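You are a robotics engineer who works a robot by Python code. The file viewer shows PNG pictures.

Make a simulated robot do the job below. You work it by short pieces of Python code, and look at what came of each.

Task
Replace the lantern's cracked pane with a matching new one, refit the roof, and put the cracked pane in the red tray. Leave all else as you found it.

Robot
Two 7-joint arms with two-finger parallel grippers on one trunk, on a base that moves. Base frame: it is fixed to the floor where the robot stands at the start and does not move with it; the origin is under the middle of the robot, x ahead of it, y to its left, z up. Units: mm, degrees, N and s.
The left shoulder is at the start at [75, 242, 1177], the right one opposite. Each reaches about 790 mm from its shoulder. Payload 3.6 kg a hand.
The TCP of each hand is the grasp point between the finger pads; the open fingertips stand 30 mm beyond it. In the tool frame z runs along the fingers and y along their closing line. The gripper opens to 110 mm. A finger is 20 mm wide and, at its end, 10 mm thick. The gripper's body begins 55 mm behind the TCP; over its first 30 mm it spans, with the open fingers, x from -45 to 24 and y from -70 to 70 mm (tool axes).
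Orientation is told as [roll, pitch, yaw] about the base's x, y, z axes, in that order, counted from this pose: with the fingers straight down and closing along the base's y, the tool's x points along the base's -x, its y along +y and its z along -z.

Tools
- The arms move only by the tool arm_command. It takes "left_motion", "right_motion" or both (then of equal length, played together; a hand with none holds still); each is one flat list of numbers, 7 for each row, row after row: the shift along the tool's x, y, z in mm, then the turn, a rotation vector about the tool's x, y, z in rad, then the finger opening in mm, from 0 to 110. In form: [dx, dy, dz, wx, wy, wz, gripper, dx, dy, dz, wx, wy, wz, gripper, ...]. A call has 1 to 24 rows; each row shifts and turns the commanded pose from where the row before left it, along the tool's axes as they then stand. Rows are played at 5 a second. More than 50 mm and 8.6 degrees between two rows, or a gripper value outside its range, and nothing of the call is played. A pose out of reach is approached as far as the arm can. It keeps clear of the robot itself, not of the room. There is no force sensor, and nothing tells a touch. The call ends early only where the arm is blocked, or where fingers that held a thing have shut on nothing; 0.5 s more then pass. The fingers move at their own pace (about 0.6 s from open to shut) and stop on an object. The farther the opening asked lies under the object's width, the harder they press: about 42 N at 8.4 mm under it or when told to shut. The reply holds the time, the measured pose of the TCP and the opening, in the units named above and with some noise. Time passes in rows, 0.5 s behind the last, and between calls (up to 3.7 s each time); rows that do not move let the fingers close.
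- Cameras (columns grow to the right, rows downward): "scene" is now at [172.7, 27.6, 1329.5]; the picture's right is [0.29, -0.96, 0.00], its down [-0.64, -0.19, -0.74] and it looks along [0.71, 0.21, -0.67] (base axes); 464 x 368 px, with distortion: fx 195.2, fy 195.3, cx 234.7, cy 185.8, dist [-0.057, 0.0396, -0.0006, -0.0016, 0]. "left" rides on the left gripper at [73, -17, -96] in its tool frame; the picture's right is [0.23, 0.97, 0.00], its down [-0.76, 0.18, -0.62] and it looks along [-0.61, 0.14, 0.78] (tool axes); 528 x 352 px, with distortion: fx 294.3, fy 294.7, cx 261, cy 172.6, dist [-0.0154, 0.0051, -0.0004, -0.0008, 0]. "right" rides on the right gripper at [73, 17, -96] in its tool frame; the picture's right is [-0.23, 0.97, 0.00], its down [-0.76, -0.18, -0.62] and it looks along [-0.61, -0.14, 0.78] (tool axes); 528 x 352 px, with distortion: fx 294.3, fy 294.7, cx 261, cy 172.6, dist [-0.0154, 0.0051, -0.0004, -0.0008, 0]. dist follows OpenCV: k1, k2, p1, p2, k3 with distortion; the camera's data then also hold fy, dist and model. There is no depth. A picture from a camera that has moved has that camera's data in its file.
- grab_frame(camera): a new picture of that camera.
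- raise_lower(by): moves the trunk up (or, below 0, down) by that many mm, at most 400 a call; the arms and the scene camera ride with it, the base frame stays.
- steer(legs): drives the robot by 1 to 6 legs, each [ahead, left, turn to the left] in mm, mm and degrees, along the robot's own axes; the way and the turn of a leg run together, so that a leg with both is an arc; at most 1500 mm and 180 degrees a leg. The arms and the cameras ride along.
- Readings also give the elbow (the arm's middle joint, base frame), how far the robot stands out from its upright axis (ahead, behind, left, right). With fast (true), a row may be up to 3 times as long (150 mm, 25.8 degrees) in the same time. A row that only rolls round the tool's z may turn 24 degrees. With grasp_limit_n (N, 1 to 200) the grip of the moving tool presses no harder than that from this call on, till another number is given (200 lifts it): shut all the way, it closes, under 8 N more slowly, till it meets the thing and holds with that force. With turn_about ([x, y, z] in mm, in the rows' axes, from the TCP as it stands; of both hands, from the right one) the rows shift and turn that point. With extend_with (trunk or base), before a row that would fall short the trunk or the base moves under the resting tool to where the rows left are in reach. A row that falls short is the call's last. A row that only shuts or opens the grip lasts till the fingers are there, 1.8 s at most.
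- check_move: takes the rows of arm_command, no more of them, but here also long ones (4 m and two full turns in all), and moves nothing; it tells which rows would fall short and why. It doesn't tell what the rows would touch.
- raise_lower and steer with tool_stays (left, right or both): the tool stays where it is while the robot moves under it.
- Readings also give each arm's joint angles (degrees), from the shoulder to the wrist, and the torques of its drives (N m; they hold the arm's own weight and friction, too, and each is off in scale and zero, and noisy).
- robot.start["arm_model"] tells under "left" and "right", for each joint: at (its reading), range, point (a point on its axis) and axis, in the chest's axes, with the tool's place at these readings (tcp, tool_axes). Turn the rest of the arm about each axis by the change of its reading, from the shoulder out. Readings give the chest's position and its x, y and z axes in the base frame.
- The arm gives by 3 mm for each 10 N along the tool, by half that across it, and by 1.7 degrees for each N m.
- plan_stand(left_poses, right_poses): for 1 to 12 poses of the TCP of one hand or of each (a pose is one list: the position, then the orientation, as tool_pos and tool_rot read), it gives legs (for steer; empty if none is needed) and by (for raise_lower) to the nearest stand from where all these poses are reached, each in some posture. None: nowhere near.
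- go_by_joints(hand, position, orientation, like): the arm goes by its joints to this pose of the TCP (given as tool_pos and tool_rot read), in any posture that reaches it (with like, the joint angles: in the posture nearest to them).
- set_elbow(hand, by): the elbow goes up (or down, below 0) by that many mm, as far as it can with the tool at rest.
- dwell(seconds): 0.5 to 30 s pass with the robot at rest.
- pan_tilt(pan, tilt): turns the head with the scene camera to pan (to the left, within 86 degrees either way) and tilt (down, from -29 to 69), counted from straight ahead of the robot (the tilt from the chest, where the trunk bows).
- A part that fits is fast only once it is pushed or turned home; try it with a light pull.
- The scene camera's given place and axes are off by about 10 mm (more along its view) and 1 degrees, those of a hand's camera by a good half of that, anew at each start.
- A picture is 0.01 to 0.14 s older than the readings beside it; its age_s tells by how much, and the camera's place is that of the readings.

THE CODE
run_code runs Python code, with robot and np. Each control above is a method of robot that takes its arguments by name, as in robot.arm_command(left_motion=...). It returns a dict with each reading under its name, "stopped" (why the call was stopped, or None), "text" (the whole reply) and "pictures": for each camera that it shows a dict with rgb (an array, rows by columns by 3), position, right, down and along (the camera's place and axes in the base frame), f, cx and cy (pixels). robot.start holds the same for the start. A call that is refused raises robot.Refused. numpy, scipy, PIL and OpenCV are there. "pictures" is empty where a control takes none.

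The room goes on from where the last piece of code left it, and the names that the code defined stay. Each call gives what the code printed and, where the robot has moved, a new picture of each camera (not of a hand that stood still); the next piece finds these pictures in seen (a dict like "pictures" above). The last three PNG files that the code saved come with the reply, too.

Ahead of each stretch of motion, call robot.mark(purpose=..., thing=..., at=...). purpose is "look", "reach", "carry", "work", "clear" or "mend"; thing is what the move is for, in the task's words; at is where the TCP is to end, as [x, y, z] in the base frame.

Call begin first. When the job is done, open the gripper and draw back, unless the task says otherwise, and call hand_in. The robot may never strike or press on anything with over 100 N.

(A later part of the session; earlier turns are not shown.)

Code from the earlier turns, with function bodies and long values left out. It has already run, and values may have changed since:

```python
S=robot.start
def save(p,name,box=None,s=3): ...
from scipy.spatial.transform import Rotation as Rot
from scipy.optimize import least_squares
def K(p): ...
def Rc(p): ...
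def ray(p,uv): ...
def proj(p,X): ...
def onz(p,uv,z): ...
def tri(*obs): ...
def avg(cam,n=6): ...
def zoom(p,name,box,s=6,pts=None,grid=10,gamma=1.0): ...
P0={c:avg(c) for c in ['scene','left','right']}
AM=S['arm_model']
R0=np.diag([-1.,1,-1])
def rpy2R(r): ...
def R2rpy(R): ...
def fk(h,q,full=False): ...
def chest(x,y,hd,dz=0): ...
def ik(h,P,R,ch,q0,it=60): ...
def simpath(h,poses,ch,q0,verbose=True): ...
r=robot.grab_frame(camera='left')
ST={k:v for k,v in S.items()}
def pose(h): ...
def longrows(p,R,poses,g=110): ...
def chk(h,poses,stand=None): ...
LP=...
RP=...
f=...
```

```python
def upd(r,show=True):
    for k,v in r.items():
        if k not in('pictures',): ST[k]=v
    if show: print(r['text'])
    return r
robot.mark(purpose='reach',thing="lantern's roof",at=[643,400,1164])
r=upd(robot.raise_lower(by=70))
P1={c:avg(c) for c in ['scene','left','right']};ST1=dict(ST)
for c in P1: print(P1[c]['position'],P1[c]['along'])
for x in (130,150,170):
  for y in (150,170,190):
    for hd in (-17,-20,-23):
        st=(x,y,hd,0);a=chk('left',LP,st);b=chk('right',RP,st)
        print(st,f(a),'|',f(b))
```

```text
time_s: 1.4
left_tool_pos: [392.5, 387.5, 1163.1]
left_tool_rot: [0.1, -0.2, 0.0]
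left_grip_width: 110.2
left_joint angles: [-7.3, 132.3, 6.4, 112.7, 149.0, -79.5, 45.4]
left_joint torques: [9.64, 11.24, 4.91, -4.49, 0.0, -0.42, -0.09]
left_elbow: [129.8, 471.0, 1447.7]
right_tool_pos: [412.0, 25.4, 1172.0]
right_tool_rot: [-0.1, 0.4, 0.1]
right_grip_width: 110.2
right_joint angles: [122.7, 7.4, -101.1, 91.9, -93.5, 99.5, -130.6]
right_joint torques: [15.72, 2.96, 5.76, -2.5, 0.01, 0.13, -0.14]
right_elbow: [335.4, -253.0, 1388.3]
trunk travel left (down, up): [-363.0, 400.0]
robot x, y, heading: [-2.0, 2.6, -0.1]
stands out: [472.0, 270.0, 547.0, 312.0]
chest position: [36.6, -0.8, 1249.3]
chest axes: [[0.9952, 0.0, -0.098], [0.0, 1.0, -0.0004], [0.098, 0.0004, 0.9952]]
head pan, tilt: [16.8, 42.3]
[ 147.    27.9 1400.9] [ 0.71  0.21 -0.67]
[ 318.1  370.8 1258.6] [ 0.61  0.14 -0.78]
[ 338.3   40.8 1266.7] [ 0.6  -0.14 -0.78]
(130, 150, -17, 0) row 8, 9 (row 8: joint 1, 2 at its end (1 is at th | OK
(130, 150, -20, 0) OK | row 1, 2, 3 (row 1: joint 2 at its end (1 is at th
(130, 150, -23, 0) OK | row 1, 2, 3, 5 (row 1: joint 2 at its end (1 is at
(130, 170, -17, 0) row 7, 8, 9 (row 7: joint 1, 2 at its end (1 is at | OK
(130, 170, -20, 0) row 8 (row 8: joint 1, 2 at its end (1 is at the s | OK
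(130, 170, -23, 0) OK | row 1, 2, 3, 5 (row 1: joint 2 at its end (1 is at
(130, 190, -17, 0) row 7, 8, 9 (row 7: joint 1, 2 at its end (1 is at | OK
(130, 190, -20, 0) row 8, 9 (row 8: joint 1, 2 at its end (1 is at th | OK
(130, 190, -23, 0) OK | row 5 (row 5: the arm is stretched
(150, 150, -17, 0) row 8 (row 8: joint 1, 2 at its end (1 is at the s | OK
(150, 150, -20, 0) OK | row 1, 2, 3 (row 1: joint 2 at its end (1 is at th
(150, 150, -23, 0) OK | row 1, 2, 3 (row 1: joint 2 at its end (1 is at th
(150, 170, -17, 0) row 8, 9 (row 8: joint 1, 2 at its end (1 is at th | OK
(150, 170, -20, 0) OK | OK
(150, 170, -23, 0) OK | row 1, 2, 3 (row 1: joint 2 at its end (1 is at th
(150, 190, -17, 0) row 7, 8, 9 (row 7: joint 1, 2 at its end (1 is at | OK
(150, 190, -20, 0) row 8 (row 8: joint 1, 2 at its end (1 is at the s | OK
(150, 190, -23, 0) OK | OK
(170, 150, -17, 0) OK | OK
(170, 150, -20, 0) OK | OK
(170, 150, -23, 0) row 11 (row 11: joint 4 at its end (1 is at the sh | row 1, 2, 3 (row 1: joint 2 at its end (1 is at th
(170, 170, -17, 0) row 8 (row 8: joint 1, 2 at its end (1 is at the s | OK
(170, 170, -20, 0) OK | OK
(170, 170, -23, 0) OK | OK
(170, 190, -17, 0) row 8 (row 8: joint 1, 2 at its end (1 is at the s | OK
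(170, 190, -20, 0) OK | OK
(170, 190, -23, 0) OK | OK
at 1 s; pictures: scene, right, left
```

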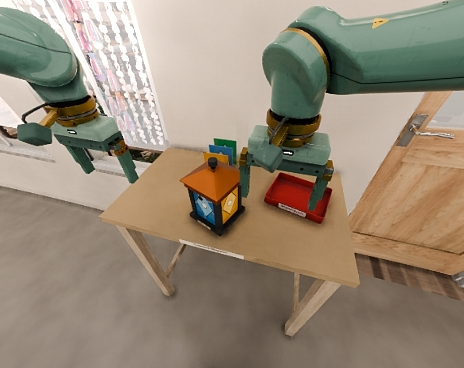

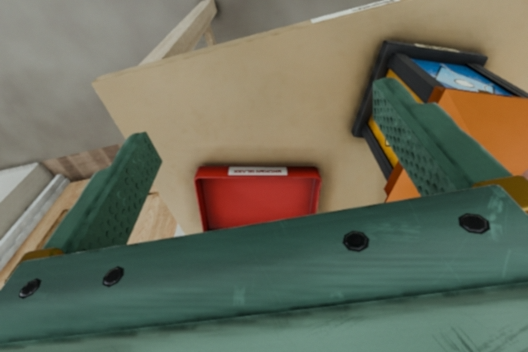

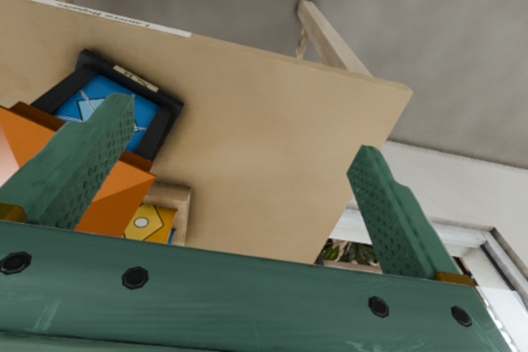

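```python
th=np.radians(-20.4);d=np.array([170+2,170-2.6])
v=Rot.from_euler('z',-th/2).as_matrix()[:2,:2]@d/np.sinc(th/2/np.pi);print(v)
robot.mark(purpose='reach',thing="lantern's roof",at=[673,395,1164])
r=upd(robot.steer(legs=[[float(v[0]),float(v[1]),-20.4]]))
robot.mark(purpose='look',thing="lantern",at=ST['left_tool_pos'])
r=upd(robot.pan_tilt(pan=35,tilt=45))
P2={c:avg(c) for c in ['scene','left','right']};ST2=dict(ST)
for c in P2: print(P2[c]['position'],P2[c]['along'])
```

```text
[140.38 196.25]
time_s: 4.3
left_tool_pos: [674.4, 401.6, 1165.0]
left_tool_rot: [0.1, -0.1, -20.0]
left_grip_width: 110.2
left_joint angles: [-7.4, 132.4, 6.6, 112.6, 149.2, -79.8, 45.4]
left_joint torques: [9.43, 11.0, 4.87, -4.74, -0.07, -0.27, -0.09]
left_elbow: [458.6, 564.8, 1450.5]
right_tool_pos: [565.7, 53.4, 1171.7]
right_tool_rot: [-0.1, 0.3, -20.0]
right_grip_width: 110.2
right_joint angles: [122.8, 7.5, -101.1, 91.9, -93.5, 99.6, -130.7]
right_joint torques: [15.24, 2.25, 5.41, -2.64, -0.08, 0.0, -0.1]
right_elbow: [400.7, -182.8, 1386.3]
trunk travel left (down, up): [-363.0, 400.0]
robot x, y, heading: [170.2, 172.1, -20.2]
stands out: [471.0, 325.0, 546.0, 312.0]
chest position: [205.5, 159.9, 1249.8]
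chest axes: [[0.9347, -0.3419, -0.0971], [0.3435, 0.9391, 0.0], [0.0912, -0.0334, 0.9953]]
head pan, tilt: [16.8, 42.3]
time_s: 5.5
left_tool_pos: [674.6, 401.8, 1164.8]
left_tool_rot: [0.1, -0.1, -20.0]
left_grip_width: 110.2
left_joint angles: [-7.4, 132.4, 6.5, 112.6, 149.2, -79.8, 45.4]
left_joint torques: [9.3, 11.34, 4.83, -4.37, -0.08, -0.27, -0.12]
left_elbow: [458.6, 564.8, 1450.5]
right_tool_pos: [565.9, 53.6, 1171.6]
right_tool_rot: [-0.1, 0.3, -20.0]
right_grip_width: 110.2
right_joint angles: [122.8, 7.5, -101.1, 91.9, -93.5, 99.6, -130.7]
right_joint torques: [15.14, 2.47, 5.39, -2.76, -0.07, 0.03, -0.11]
right_elbow: [400.7, -182.8, 1386.3]
trunk travel left (down, up): [-363.0, 400.0]
robot x, y, heading: [170.1, 172.1, -20.2]
stands out: [471.0, 325.0, 547.0, 312.0]
chest position: [205.7, 160.1, 1249.8]
chest axes: [[0.9347, -0.3419, -0.0973], [0.3435, 0.9392, -0.0002], [0.0914, -0.0332, 0.9953]]
head pan, tilt: [35.0, 45.1]
[ 313.7  176.7 1396.4] [ 0.68  0.18 -0.71]
[ 598.5  410.4 1260.9] [ 0.62 -0.07 -0.78]
[ 505.1   93.5 1267.9] [ 0.52 -0.34 -0.78]
at 5 s; pictures: scene, right, left
```

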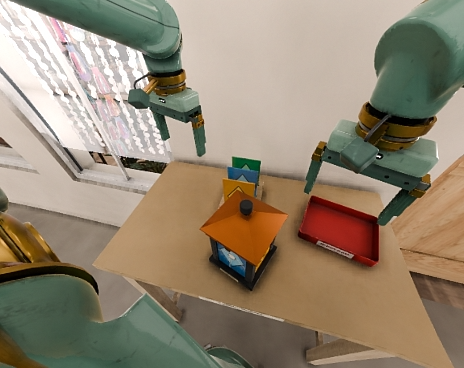

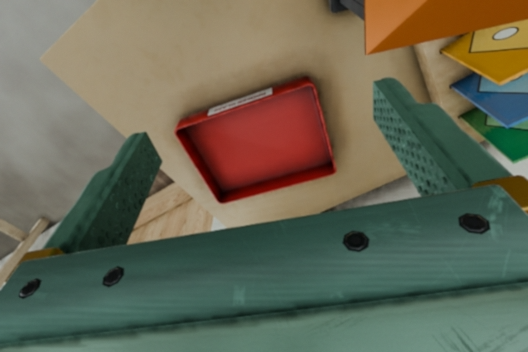

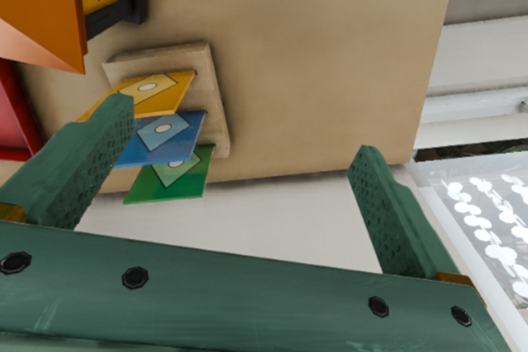

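```python
zoom(P2['scene'],'a.png',(190,150,300,296),7,gamma=.7)
zoom(P2['left'],'b.png',(0,0,240,215),5,grid=10,gamma=.7)
zoom(P2['right'],'c.png',(300,0,528,190),5,grid=10,gamma=.7)
```

```text
at 5 s; pictures: a.png, b.png, c.png
```

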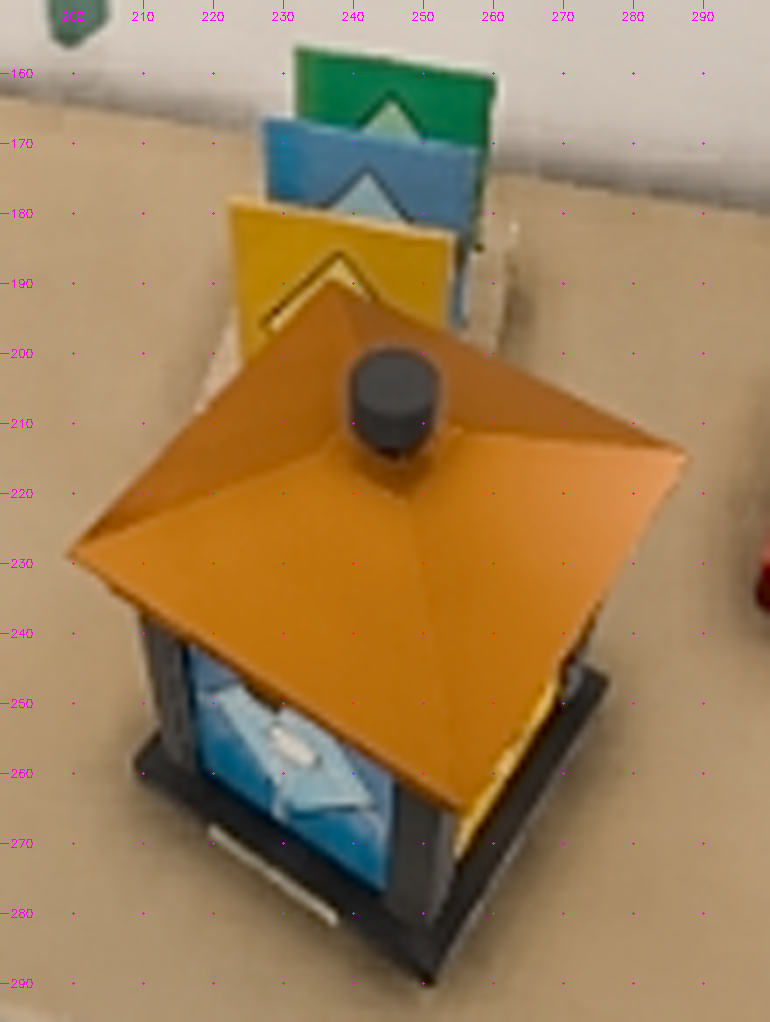

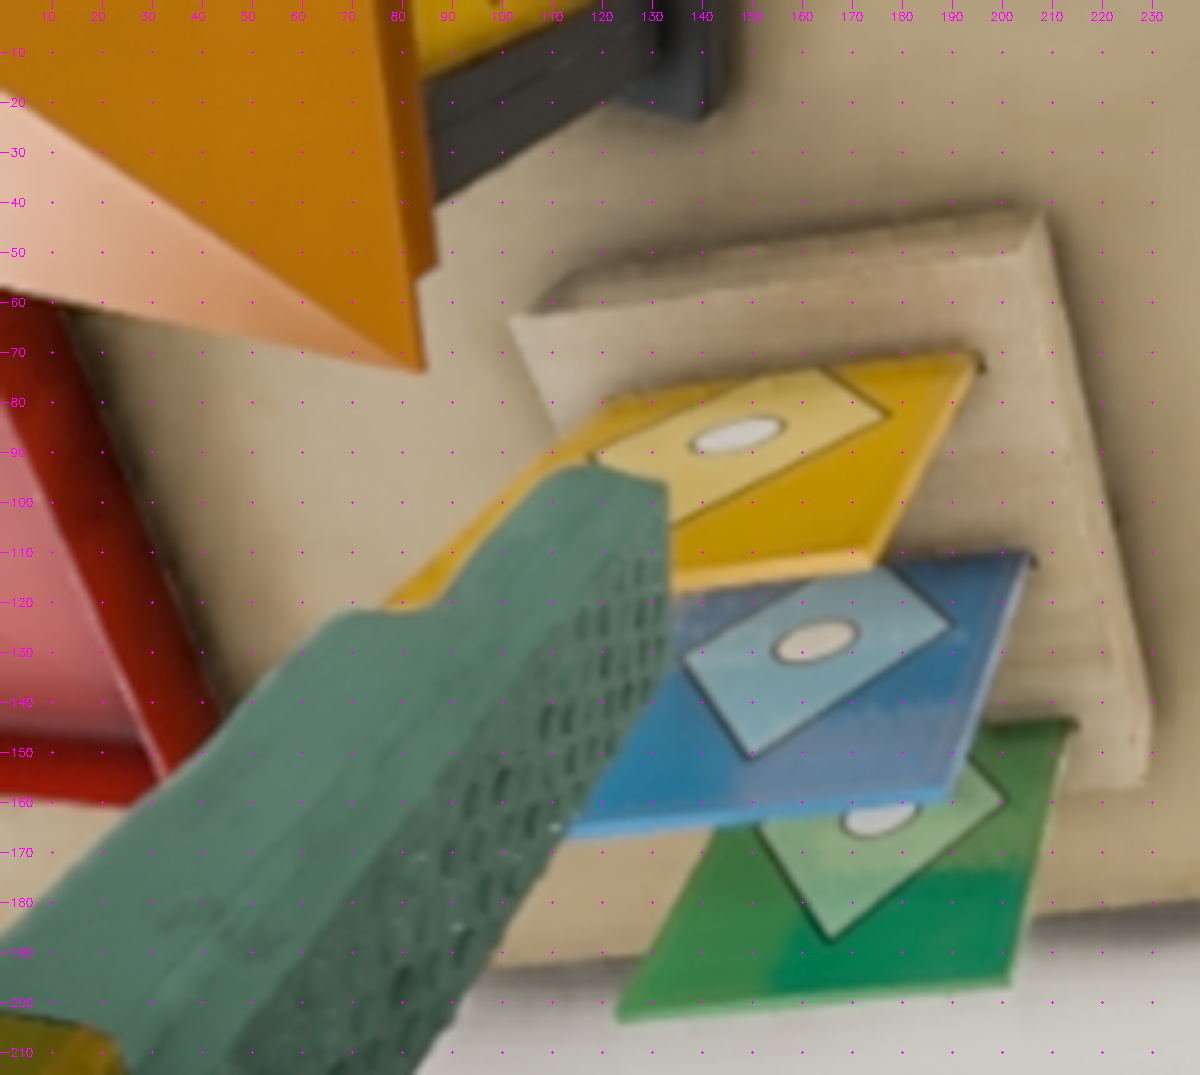

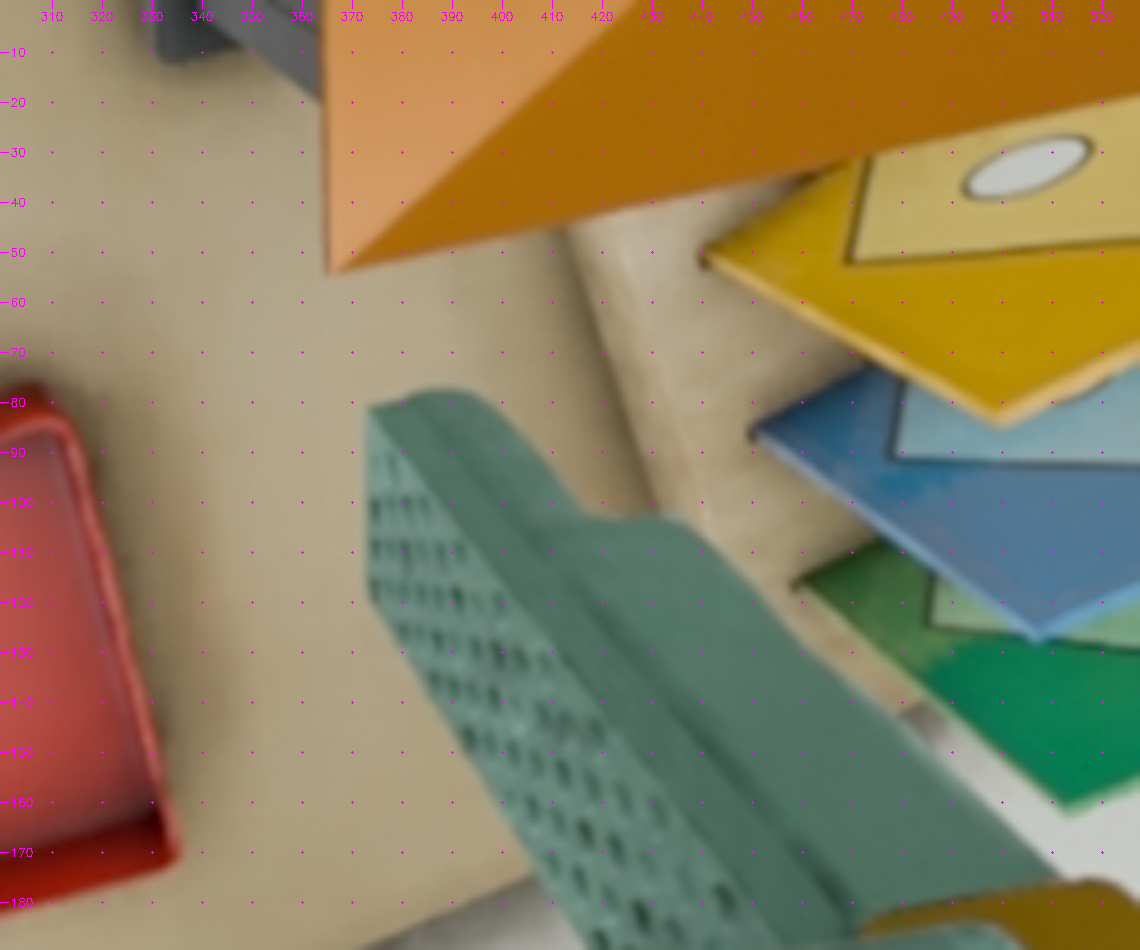

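```python
zoom(P1['scene'],'a.png',(170,130,260,262),8,gamma=.7)
zoom(P1['left'],'b.png',(0,20,210,250),5,grid=10,gamma=.7)
zoom(P1['right'],'c.png',(300,0,528,220),5,grid=10,gamma=.7)
```

```text
at 5 s; pictures: a.png, b.png, c.png
```

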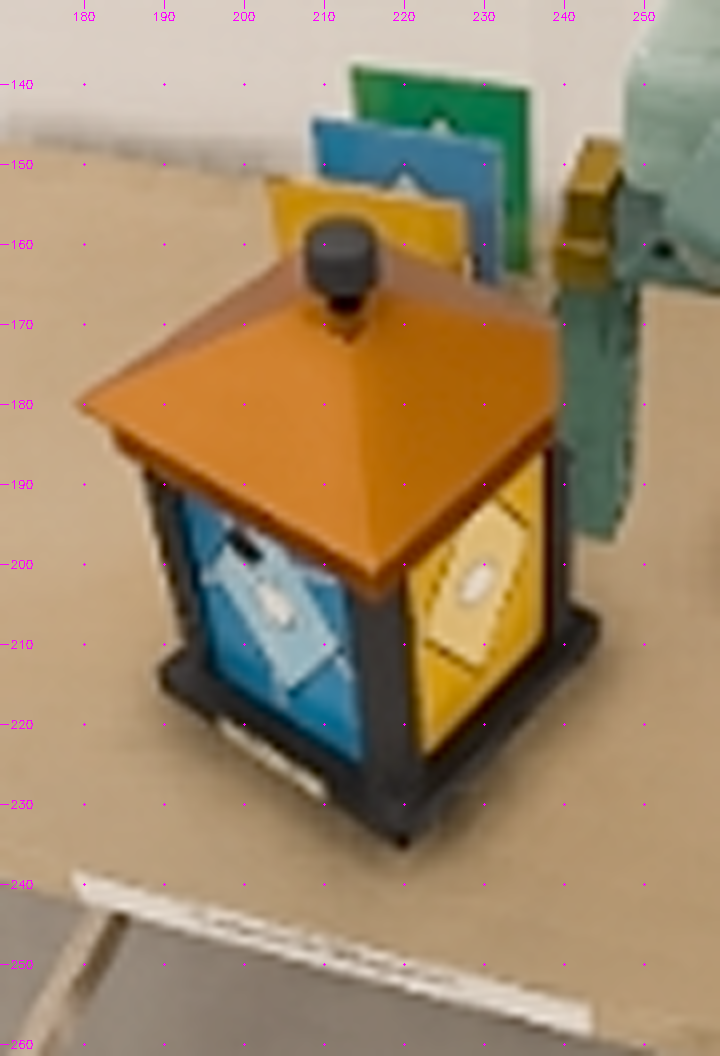

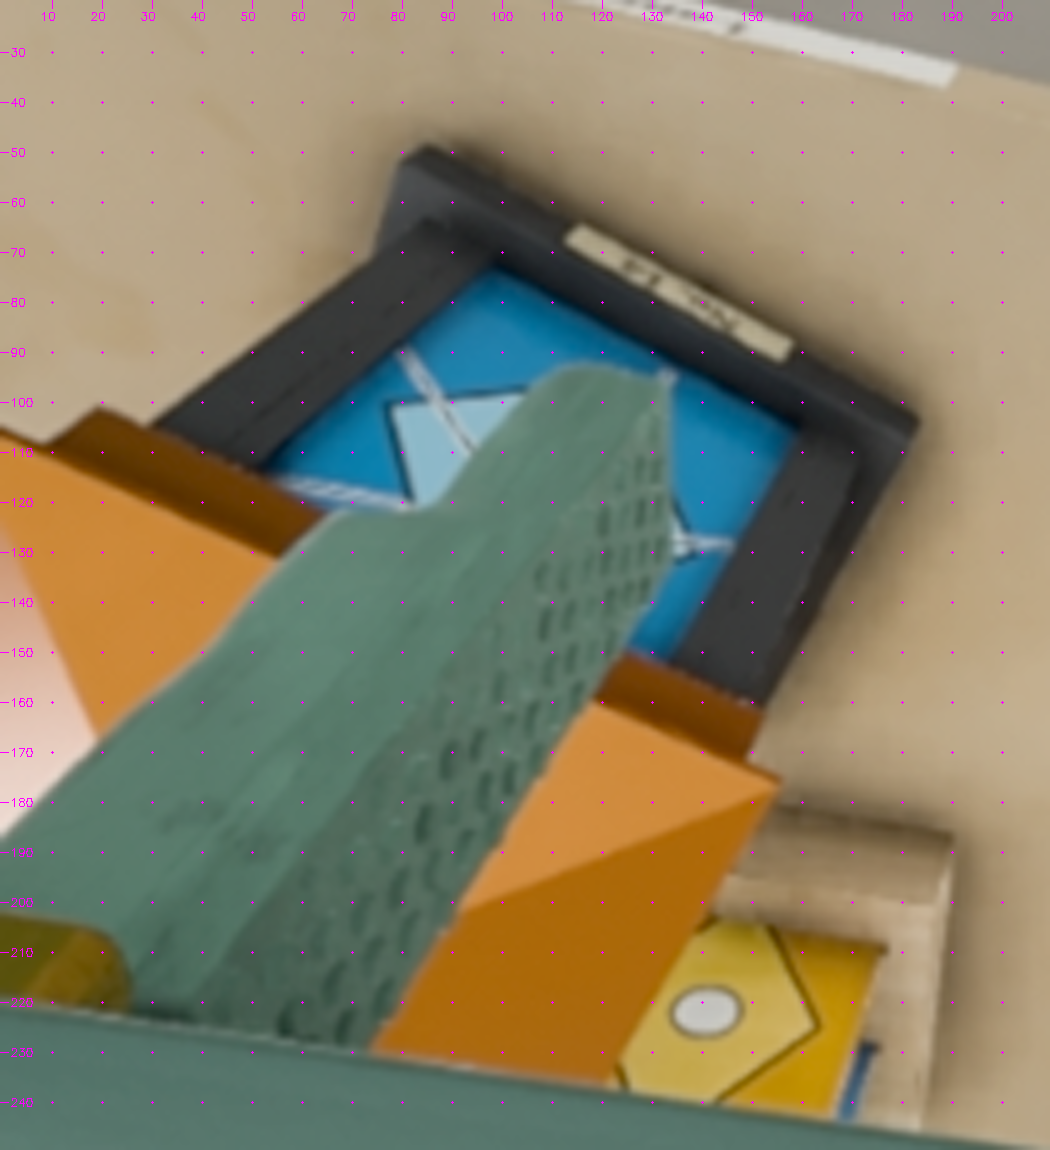

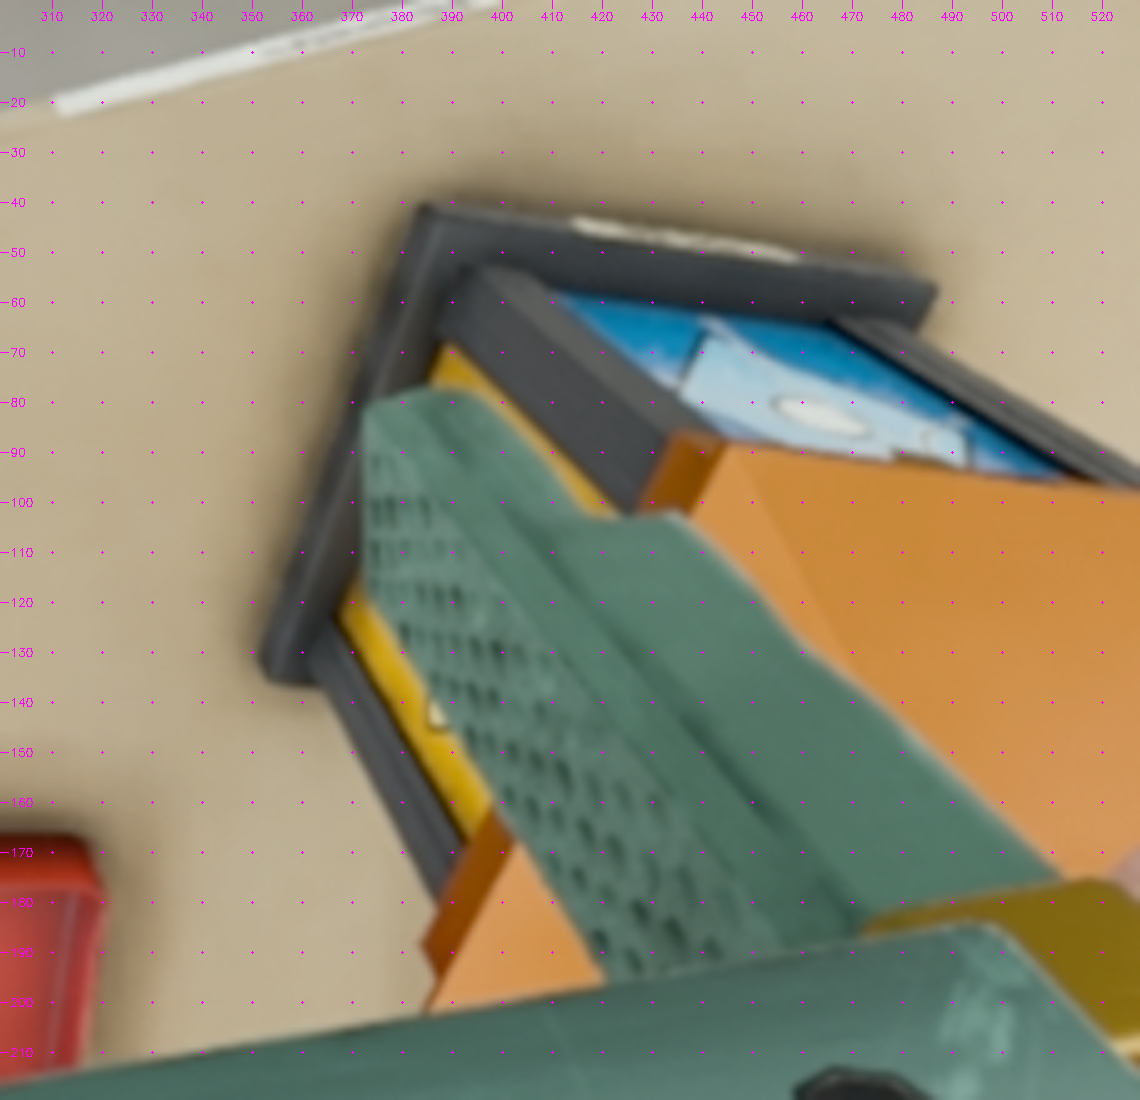

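```python
V={}
for i,(P,s_) in enumerate([(P0,S),(P1,ST1),(P2,ST2)]):
    for c in P: V[c[0]+str(i)]=P[c]; P[c]['cam']=c; P[c]['st']=s_
OBS={
'rNL':{'s0':(168.7,165.6),'s1':(178.7,179.9),'s2':(198.8,228.6),'l0':(134,227.5),'l1':(156,175.8)},
'rNR':{'s0':(209.7,187.7),'s1':(216,201.3),'s2':(255.8,265),'r0':(495,128),'r1':(445,88)},
'rFR':{'s2':(288,214.6),'r2':(365,54.3)},
'rFL':{'s2':(237,189.3),'l2':(84.8,74.2)},
'bNR':{'s0':(215.5,229),'s1':(219.7,235.7),'s2':(250.8,290.5),'l0':(58,66.7),'l1':(85,48.3),'r0':(404.3,55.3),'r1':(384,40)},
'bNL':{'l0':(173.5,127.5),'l1':(183.7,103.3)},
'btNL':{'r0':(523.5,75),'r1':(487.5,56.8),'s2':(208.4,258.6),'s1':(189,213),'s0':(181.5,205.3)},
'btFR':{'s2':(276.7,246.8),'s1':(244.5,206.7),'r0':(366,161.5),'r1':(354,136.3),'r2':(333,12.5)},
'btFL':{'l2':(139.5,24)},
'knob':{'s0':(206,141.8),'s1':(212,159.3),'s2':(245.8,204.3)},
'labL':{'s0':(169.4,232.4),'s1':(178.2,238.3),'l0':(178.5,53.7),'l1':(189,37.2)},
'labR':{'s0':(241.6,251),'s1':(243.3,255.3),'r0':(321,36),'r1':(311.5,23)},
'yL':{'s0':(197.4,138),'s1':(202.5,151.6),'s2':(222,178.2),'l2':(174.5,111.5)},
'yR':{'s0':(224.5,140.6),'s1':(227.6,154.7),'s2':(254.4,182.7),'r2':(499,83)},
'uL':{'s0':(203.5,130.5),'s1':(208.3,144.2),'s2':(226.8,166.3),'l2':(189.2,158.3)},
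'uR':{'s0':(229.7,133.5),'s1':(232,147.2),'s2':(257.6,170.7),'r2':(506.5,126.5)},
'gL':{'s0':(209.2,124.2),'s1':(213.3,137.7),'s2':(231.6,156.2),'l2':(202,196)},
'gR':{'s0':(233.4,126.9),'s1':(235.6,140.5),'s2':(260.3,160.4),'r2':(513,161.5),'l2':(123,202.8)},
'yC':{'l1':(140.7,221.7),'l2':(147.2,86.4),'r2':(505,33)},
'rackNL':{'l0':(183.3,214),'l1':(190.3,186.3),'l2':(208.5,41.5)},
'tNL':{'s0':(82.3,209),'l0':(434,115),'s2':(92.7,264.8)},
'tNR':{'s0':(374.5,282.5),'r0':(67.5,104)},
}
TIP={'right':[((1,1),(373,81)),((-1,1),(373,119)),((1,-1),(146,132)),((-1,-1),(162,161))],'left':[((1,-1),(133,96)),((-1,-1),(134.3,131)),((1,1),(362,145)),((-1,1),(347,173))]}
def toolcam(h):
    p=P2[h];Rt=np.mean([Rc(P[h])@rpy2R(s_[h+'_tool_rot']) for P,s_ in [(P0,S),(P1,ST1),(P2,ST2)]],0)
    q={k:p[k] for k in('f','fy','cx','cy','dist')};q.update(position=np.array([73,-17 if h=='left' else 17,-96.]),right=Rt[0],down=Rt[1],along=Rt[2],cam=h);return q
TC={h:toolcam(h) for h in('left','right')}
for h in TC:
    print(np.round(Rc(TC[h]),4).tolist())
    for (a,b),uv in TIP[h]:
        o,d=ray(TC[h],uv);print(h,a,b,o+d*(30-o[2])/d[2],o+d*(55*b-o[1])/d[1])
    for P,s_ in [(P0,S),(P1,ST1),(P2,ST2)]:
        R=rpy2R(s_[h+'_tool_rot']);print(R.T@(P[h]['position']-s_[h+'_tool_pos']),np.degrees(Rot.from_matrix((Rc(P[h])@R).T@Rc(TC[h])).as_rotvec()))
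zoom(P2['scene'],'a.png',(120,70,220,165),8,gamma=.7,pts=proj(P2['scene'],[pose('left')[0]+pose('left')[1]@[a,b,30] for a in(-10,10) for b in(-65,-55,55,65)]))
zoom(P2['scene'],'b.png',(290,130,440,275),7,gamma=.7,pts=proj(P2['scene'],[pose('right')[0]+pose('right')[1]@[a,b,30] for a in(-10,10) for b in(-65,-55,55,65)]))
```

```text
[[0.2279, 0.9737, 0.0004], [-0.7617, 0.1785, -0.6229], [-0.6066, 0.1417, 0.7823]]
left 1 -1 [  5.29 -60.93  30.  ] [ 14.43 -55.    13.  ]
left -1 -1 [-13.47 -60.94  30.  ] [ -1.78 -55.    12.96]
left 1 1 [ 4.56 51.93 30.  ] [ 1.51 55.   35.61]
left -1 1 [-14.22  51.85  30.  ] [-18.21  55.    35.76]
[ 75.83 -16.4  -97.43] [ 0.04 -0.04 -0.  ]
[ 74.07 -16.53 -95.79] [-0.02  0.08  0.02]
[ 74.28 -17.78 -96.26] [-0.02 -0.03 -0.02]
[[-0.2273, 0.9738, -0.0015], [-0.7609, -0.1786, -0.6238], [-0.6078, -0.1406, 0.7816]]
right 1 1 [13.94 54.11 30.  ] [12.51 55.   33.04]
right -1 1 [-5.27 54.15 30.  ] [-7.05 55.   32.87]
right 1 -1 [ 12.94 -55.13  30.  ] [ 13.05 -55.    29.77]
right -1 -1 [ -5.3  -55.08  30.  ] [ -5.22 -55.    29.86]
[ 73.46  16.07 -93.23] [-0.12  0.1  -0.06]
[ 74.33  15.36 -94.21] [ 0.01 -0.07  0.09]
[ 71.28  16.53 -95.96] [ 0.11 -0.03 -0.03]
at 5 s; pictures: a.png, b.png
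```

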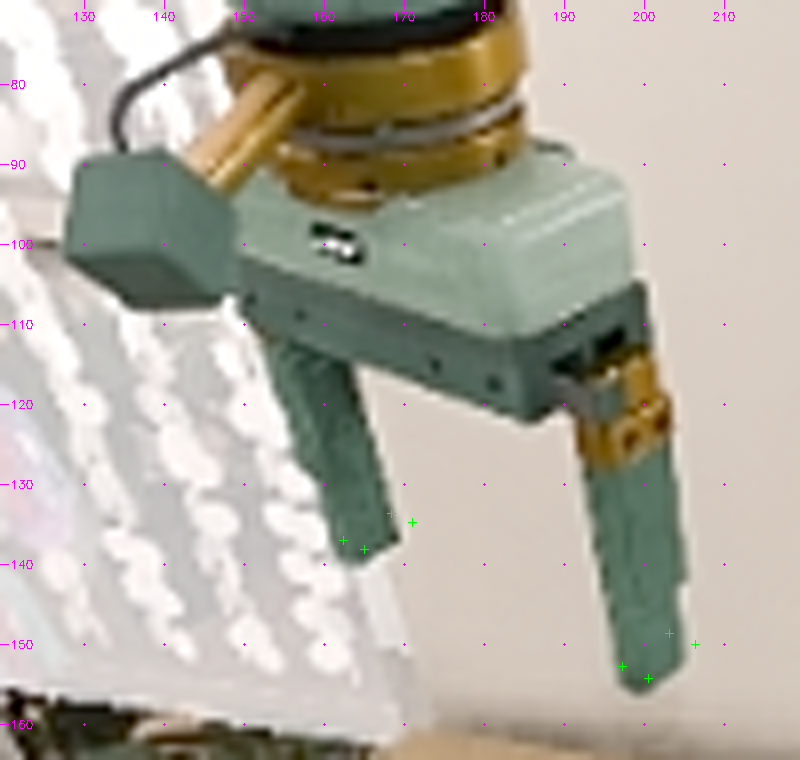

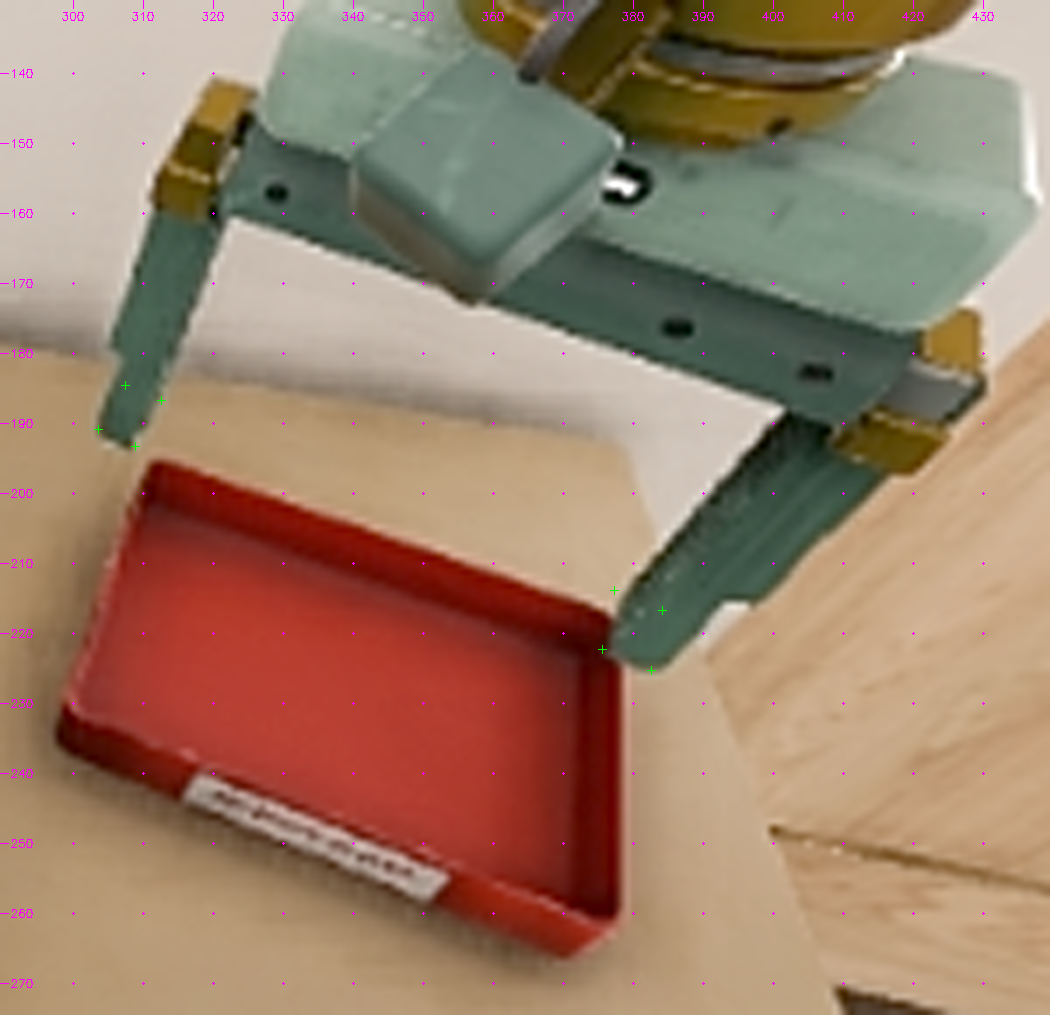

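```python
def adj(p,e):
    q=dict(p);R=Rc(p);U,_,Vt=np.linalg.svd(R);R=U@Vt
    q['position']=np.array(p['position'])+R.T@e[:3]
    Rn=Rot.from_rotvec(np.radians(e[3:])).as_matrix().T@R
    q['right'],q['down'],q['along']=Rn;return q
def fproj(p,X):
    c=(np.atleast_2d(X)-p['position'])@Rc(p).T;x=c[:,0]/c[:,2];y=c[:,1]/c[:,2];k1,k2,p1,p2,_=p['dist'];r2=x*x+y*y;s=1+k1*r2+k2*r2*r2
    return np.c_[p['f']*(x*s+2*p1*x*y+p2*(r2+2*x*x))+p['cx'],p['fy']*(y*s+p1*(r2+2*y*y)+2*p2*x*y)+p['cy']]
def tp(s_,h,v): return np.array(s_[h+'_tool_pos'])+rpy2R(s_[h+'_tool_rot'])@np.array(v,float)
KN=[('s2',tp(ST2,'left',(9,-64,30)),(199.3,156.3)),('s2',tp(ST2,'left',(-9,-64,30)),(204.8,152.3)),('s2',tp(ST2,'left',(-9.3,55,30)),(169.4,137)),('s2',tp(ST2,'right',(9.3,55,30)),(308.6,193.8)),('s2',tp(ST2,'right',(9.3,-55,30)),(376.3,222.3))]
G0=dict(cx=565,cy=216,yaw=-20,rw=75,rz=1020,bw=70,bz=865,tz=850,kz=1085)
def lan(G,a,b,z):
    c,s=np.cos(np.radians(G['yaw'])),np.sin(np.radians(G['yaw']));return np.array([G['cx']+c*a-s*b,G['cy']+s*a+c*b,z])
CS={'NL':(-1,1),'NR':(-1,-1),'FL':(1,1),'FR':(1,-1)}
def model(G):
    M={'knob':lan(G,0,0,G['kz'])}
    for k,(a,b) in CS.items():
        M['r'+k]=lan(G,a*G['rw'],b*G['rw'],G['rz']);M['b'+k]=lan(G,a*G['bw'],b*G['bw'],G['tz']);M['bt'+k]=lan(G,a*G['bw'],b*G['bw'],G['bz'])
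    return M
def extra(G,M): return [(M[k][2]-G['tz'])/1. for k in('rackNL','tNL','tNR')]+[(M[k][2]-M['uL'][2])/.5 for k in('uR','yL','yR','gL','gR')]
def BA(verbose=True):
    global G,M,E,VA,TCA
    gk=list(G0);free=[k for k in OBS if k not in model(G0)];vs=list(V);cams=['scene','left','right']
    x0=np.r_[[G0[k] for k in gk],np.zeros(18),np.zeros(6*len(vs)),np.concatenate([tri(*[(V[v],uv) for v,uv in OBS[k].items()])[0] for k in free])]
    def un(x):
        n=len(gk);G=dict(zip(gk,x[:n]));E=dict(zip(cams,x[n:n+18].reshape(3,6)));n+=18
        D=dict(zip(vs,x[n:n+6*len(vs)].reshape(-1,6)));n+=6*len(vs);M=model(G);M.update(zip(free,x[n:].reshape(-1,3)))
        return G,E,D,M,{v:adj(V[v],E[V[v]['cam']]+D[v]) for v in vs}
    byv={v:[(k,OBS[k][v]) for k in OBS if v in OBS[k]] for v in vs}
    def res(x):
        G,E,D,M,VA=un(x);r=[]
        for v in vs:
            if byv[v]: r+=list(((fproj(VA[v],np.array([M[k] for k,_ in byv[v]]))-np.array([u for _,u in byv[v]]))/(.35 if v[0]=='s' else .6)).ravel())
            r+=list(D[v]/np.array([1.2]*3+[.12]*3))
        for c in cams: r+=list(E[c]/(np.array([6,6,10,.7,.7,.7])*(1 if c=='scene' else .6)))
        for h in TC:
            r+=list(((fproj(adj(TC[h],E[h]),np.array([[9.3*a,55.1*b,30] for (a,b),_ in TIP[h]]))-np.array([u for _,u in TIP[h]]))/1.).ravel())
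        for v,X,uv in KN: r+=list((fproj(VA[v],X)[0]-uv)/.8)
        return np.array(r+extra(G,M))
    so=least_squares(res,x0,loss='soft_l1',f_scale=2,x_scale='jac',max_nfev=25);G,E,D,M,VA=un(so.x);TCA={h:adj(TC[h],E[h]) for h in TC}
    sd=np.sqrt(np.diag(np.linalg.pinv(so.jac.T@so.jac)))
    print('cost',so.cost,len(so.fun)-len(so.x));print({k:(round(float(G[k]),1),round(float(s),1)) for k,s in zip(gk,sd)});print(E)
    if verbose:
        for k in OBS: print(k,M[k],{v:(fproj(VA[v],M[k])[0]-uv).round(1).tolist() for v,uv in OBS[k].items()})
        print(D)
BA()
```

```text
cost 32.64211947920223 151
{'cx': (574.2, 0.9), 'cy': (220.7, 0.5), 'yaw': (-20.4, 0.1), 'rw': (74.1, 0.3), 'rz': (1020.1, 1.1), 'bw': (70.8, 0.3), 'bz': (864.2, 1.9), 'tz': (850.2, 1.9), 'kz': (1082.0, 1.2)}
{'scene': array([ 5.16, -1.  ,  3.9 ,  0.12, -0.3 ,  0.64]), 'left': array([ 3.6 , -4.06,  1.38, -0.4 ,  0.64, -0.3 ]), 'right': array([ 1.26,  2.87,  0.54, -0.2 , -0.02,  0.43])}
rNL [ 530.57  315.95 1020.15] {'s0': [0.2, 0.1], 's1': [0.1, -0.2], 's2': [0.3, -0.3], 'l0': [0.1, -0.0], 'l1': [-0.3, 0.1]}
rNR [ 478.94  177.06 1020.15] {'s0': [0.2, 0.2], 's1': [-0.0, -0.2], 's2': [0.1, 0.4], 'r0': [-0.0, -0.4], 'r1': [0.2, 0.0]}
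rFR [ 617.83  125.44 1020.15] {'s2': [-0.1, -0.1], 'r2': [0.1, 0.0]}
rFL [ 669.45  264.32 1020.15] {'s2': [-0.4, -0.1], 'l2': [0.0, 0.1]}
bNR [483.15 178.99 850.2 ] {'s0': [0.0, 0.4], 's1': [0.1, 0.0], 's2': [0.2, 0.1], 'l0': [0.2, -0.3], 'l1': [0.1, -0.2], 'r0': [-0.2, 0.7], 'r1': [-0.2, 0.3]}
bNL [532.5  311.74 850.2 ] {'l0': [0.1, -0.3], 'l1': [-0.1, -0.0]}
btNL [532.5  311.74 864.24] {'r0': [0.5, 0.3], 'r1': [-0.0, 0.1], 's2': [0.3, -0.2], 's1': [0.1, 0.0], 's0': [0.4, -0.4]}
btFR [615.9  129.65 864.24] {'s2': [-0.0, -0.2], 's1': [0.1, 0.0], 'r0': [0.1, -0.3], 'r1': [-0.4, -0.4], 'r2': [-0.6, -0.3]}
btFL [665.25 262.4  864.24] {'l2': [0.8, -0.3]}
knob [ 574.2   220.69 1081.96] {'s0': [-0.4, -0.0], 's1': [-0.2, 0.2], 's2': [-0.3, -0.1]}
labL [439.87 309.8  841.68] {'s0': [-0.1, 0.1], 's1': [0.1, 0.1], 'l0': [-0.0, 0.2], 'l1': [-0.0, -0.1]}
labR [441.1   88.2  843.56] {'s0': [0.1, -0.0], 's1': [0.0, 0.0], 'r0': [-0.2, 0.0], 'r1': [0.3, -0.1]}
yL [ 717.49  321.46 1004.72] {'s0': [-0.2, -0.3], 's1': [0.1, -0.1], 's2': [-0.1, -0.1], 'l2': [-0.2, -0.1]}
yR [ 719.3   223.75 1005.12] {'s0': [-0.0, 0.5], 's1': [-0.0, 0.3], 's2': [0.2, 0.5], 'r2': [0.6, 0.6]}
uL [ 772.45  321.6  1004.99] {'s0': [0.1, 0.0], 's1': [-0.1, -0.1], 's2': [0.2, 0.2], 'l2': [0.2, -0.0]}
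uR [ 774.82  224.17 1004.98] {'s0': [-0.2, -0.0], 's1': [-0.1, 0.1], 's2': [0.2, 0.2], 'r2': [0.1, 0.2]}
gL [ 827.82  321.97 1004.93] {'s0': [0.1, -0.1], 's1': [-0.1, -0.1], 's2': [-0.0, 0.1], 'l2': [-0.1, -0.0]}
gR [ 828.45  225.22 1005.08] {'s0': [0.2, -0.0], 's1': [-0.0, 0.0], 's2': [0.0, -0.0], 'r2': [-0.1, -0.4], 'l2': [0.1, 0.2]}
yC [718.71 272.09 930.7 ] {'l1': [0.1, 0.2], 'l2': [-0.1, 0.2], 'r2': [-0.2, -0.3]}
rackNL [697.96 337.21 849.37] {'l0': [0.1, 0.6], 'l1': [0.4, 0.3], 'l2': [-0.5, -0.3]}
tNL [435.11 633.26 849.88] {'s0': [-0.1, -0.3], 'l0': [-0.5, -0.2], 's2': [-0.3, -0.0]}
tNR [ 444.3  -237.03  849.93] {'s0': [-0.1, -0.1], 'r0': [-0.3, -0.1]}
{'s0': array([ 0.16,  0.46,  0.58,  0.02, -0.02,  0.03]), 'l0': array([-0.18, -0.35,  1.19, -0.02, -0.04, -0.02]), 'r0': array([-0.5 ,  0.37, -0.6 , -0.06, -0.03,  0.04]), 's1': array([ 0.31,  0.24,  0.17, -0.03,  0.04, -0.04]), 'l1': array([ 0.1 ,  0.52, -0.5 , -0.05,  0.04, -0.  ]), 'r1': array([ 0.55,  0.04,  0.03,  0.  , -0.01,  0.04]), 's2': array([-0.28, -0.77, -0.71,  0.02, -0.03,  0.03]), 'l2': array([ 0.67, -0.1 ,  0.06,  0.02,  0.05, -0.  ]), 'r2': array([ 0.76,  0.28, -1.62,  0.04,  0.05, -0.01])}
at 5 s; pictures: none, as the robot has not moved
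```

```python
def zat(p,uv,xy):
    o,d=ray(p,uv);t=(np.array(xy[:2])-o[:2])@d[:2]/(d[:2]@d[:2]);return o+t*d
def loc(X):
    c,s=np.cos(np.radians(G['yaw'])),np.sin(np.radians(G['yaw']));d=np.array(X)-[G['cx'],G['cy'],0];return np.array([c*d[0]+s*d[1],-s*d[0]+c*d[1],d[2]])
T=lambda **o: tri(*[(VA[v],uv) for v,uv in o.items()])
print('apex NR',loc(T(s0=(207.3,156.3),s1=(213,172.3),s2=(247,221.3))[0]))
print('skirt NR',loc(T(l1=(19.5,100.8),r1=(435,85),r0=(475,120))[0]))
print('skirt NL',loc(T(l1=(152.5,161.5),l0=(132,207),s0=(175.2,173),s1=(184,186))[0]))
print('post NR',loc(T(l1=(85,63.5),r1=(393,52.5),r0=(416,69.5),l0=(57,84.5))[0]))
print('pane corner',loc(T(l1=(98,72.5),r1=(409,57.5),r0=(434,76.5),l0=(74,95),s2=(244.5,277))[0]))
print('knob front bottom',zat(VA['s0'],(206.3,149.8),(562.5,215)),zat(VA['s1'],(212.3,166.7),(562.3,215.4)),zat(VA['s2'],(245.8,213.8),(561.4,218.5)))
def mkrows(p,R,g,wps,v=45,w=8.0,blend=40,acc=18,minrows=1):
    """wps: [x,y,z,r,p,y,grip]; rounded corners, eased ends"""
    Ps=[p]+[np.array(q[:3],float) for q in wps];Rs=[R]+[rpy2R(q[3:6]) for q in wps];gs=[g]+[q[6] for q in wps]
    W=[Rot.from_matrix(Rs[i+1]@Rs[i].T).as_rotvec() for i in range(len(wps))]
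    Ls=[max(np.linalg.norm(Ps[i+1]-Ps[i]),np.degrees(np.linalg.norm(W[i]))*v/w,1e-3) for i in range(len(wps))]
    c=np.r_[0,np.cumsum(Ls)];Lt=c[-1]
    b=[0]+[min(blend,Ls[i]/2,Ls[i+1]/2) for i in range(len(wps)-1)]+[0]
    def ramp(x,b): return max(x,0) if abs(x)>=b else (x+b)**2/(4*b)
    n=minrows
    while True:
        pr=np.minimum(v,acc*np.minimum(np.arange(n)+.6,np.arange(n)[::-1]+.6))
        if pr.sum()>=Lt:break
        n+=1
    out=[];rows=[]
    for s in np.cumsum(pr)*Lt/pr.sum():
        P=Ps[0].copy();Rn=Rs[0];gg=gs[0]
        for i in range(len(wps)):
            u=(ramp(s-c[i],b[i])-ramp(s-c[i+1],b[i+1]))/Ls[i]
            P+=u*(Ps[i+1]-Ps[i]);Rn=Rot.from_rotvec(u*W[i]).as_matrix()@Rn;gg+=u*(gs[i+1]-gs[i])
        rows.append(list(R.T@(P-p))+list(Rot.from_matrix(R.T@Rn).as_rotvec())+[min(110,max(0,round(gg,2)))]);p,R=P,Rn;out.append(P)
    return np.array(rows),np.array(out)
GR={'left':110,'right':110}
def brief():
    print('t',ST['time_s'],'stopped',ST['stopped'],'chest',ST['chest position'])
    for h in GR: print(h,ST[h+'_tool_pos'],ST[h+'_tool_rot'],'g',ST[h+'_grip_width'],'q',ST[h+'_joint angles'],'tq',ST[h+'_joint torques'])
def go(h,wps,dry=False,extra={},**kw):
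    rows,out=mkrows(*pose(h),GR[h],wps,**kw);a={h+'_motion':[float(x) for x in rows.ravel()]}
    t=robot.check_move(**a)['text'];print(len(rows),'rows;',t)
    if dry or not t.startswith('every'): return None
    r=upd(robot.arm_command(**a,**extra),False);GR[h]=wps[-1][6]
    if r['stopped']: print(r['text'])
    brief();return r
def grip(h,g,**extra):
    r=upd(robot.arm_command(**{h+'_motion':[0,0,0,0,0,0,g]},**extra),False);GR[h]=g;brief();return r
def snap(i,cams=('scene','left','right'),n=6):
    for c in cams:
        p=avg(c,n);p['cam']=c;p['st']=dict(ST);V[c[0]+str(i)]=p;VA[c[0]+str(i)]=adj(p,E[c])
        if c!='scene':
            P,R=pose(c);print(c,'cam offset',R.T@(p['position']-P)-TC[c]['position'],'tcp by cam',p['position']-Rc(p).T@Rc(TC[c])@TC[c]['position'],R2rpy(Rc(p).T@Rc(TC[c])))
for yw in(-65,-90,-110):
    print(chk('left',[[574,221,1140,0,0,yw],[574,221,1091,0,0,yw],[574,221,1150,0,0,yw],[620,470,1130,0,0,yw],[620,470,935,0,0,yw],[620,470,1060,0,0,yw],[774,273,1070,0,0,-90],[774,273,1005,0,0,-90],[774,273,1190,0,0,-90],[525,239,1190,0,0,-110],[525,239,1010,0,0,-110]]))
```

```text
apex NR [ -16.13  -15.86 1053.22]
skirt NR [-66.14 -67.02 993.43]
skirt NL [-66.94  65.8  994.15]
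post NR [-61.81 -60.68 869.06]
pane corner [-60.18 -41.11 873.84]
knob front bottom [ 562.25  215.49 1066.59] [ 562.12  215.79 1066.31] [ 561.7   216.83 1066.32]
every row is in reach
every row is in reach
every row is in reach
at 5 s; pictures: scene
```

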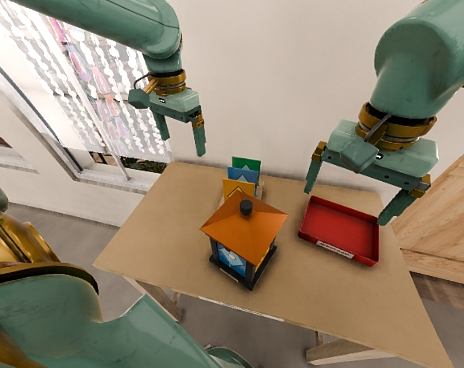

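```python
robot.mark(purpose='reach',thing="roof",at=[574.2,220.7,1090])
go('left',[[574.2,220.7,1160,0,0,-110.4,60],[574.2,220.7,1128,0,0,-110.4,60]])
snap(3)
p=VA['l3']
zoom(p,'a.png',(80,0,480,280),3,grid=20,gamma=.7,pts=fproj(p,np.array([M[k] for k in M if k[0] in 'rbk'])))
zoom(VA['s3'],'b.png',(180,120,310,296),6,gamma=.7)
```

```text
15 rows; every row is in reach
t 8.9 stopped None chest [205.6, 159.9, 1249.8]
left [573.5, 219.8, 1128.1] [-0.1, -0.1, -110.5] g 61.2 q [-39.2, 138.9, 52.5, 127.4, 138.0, -80.6, 2.8] tq [10.78, 3.77, 5.28, -3.76, -0.04, -0.4, -0.12]
right [565.7, 53.5, 1171.7] [-0.1, 0.3, -20.0] g 110.2 q [122.8, 7.5, -101.1, 91.9, -93.5, 99.6, -130.7] tq [14.83, 2.76, 5.48, -2.77, -0.07, 0.01, -0.09]
left cam offset [-1.72 -1.66  0.01] tcp by cam [ 571.25  218.67 1128.18] [  -0.06   -0.16 -110.6 ]
right cam offset [-1.81 -0.43  0.04] tcp by cam [ 567.28   52.31 1171.73] [ -0.21   0.26 -19.97]
at 9 s; pictures: scene, left, a.png, b.png
```

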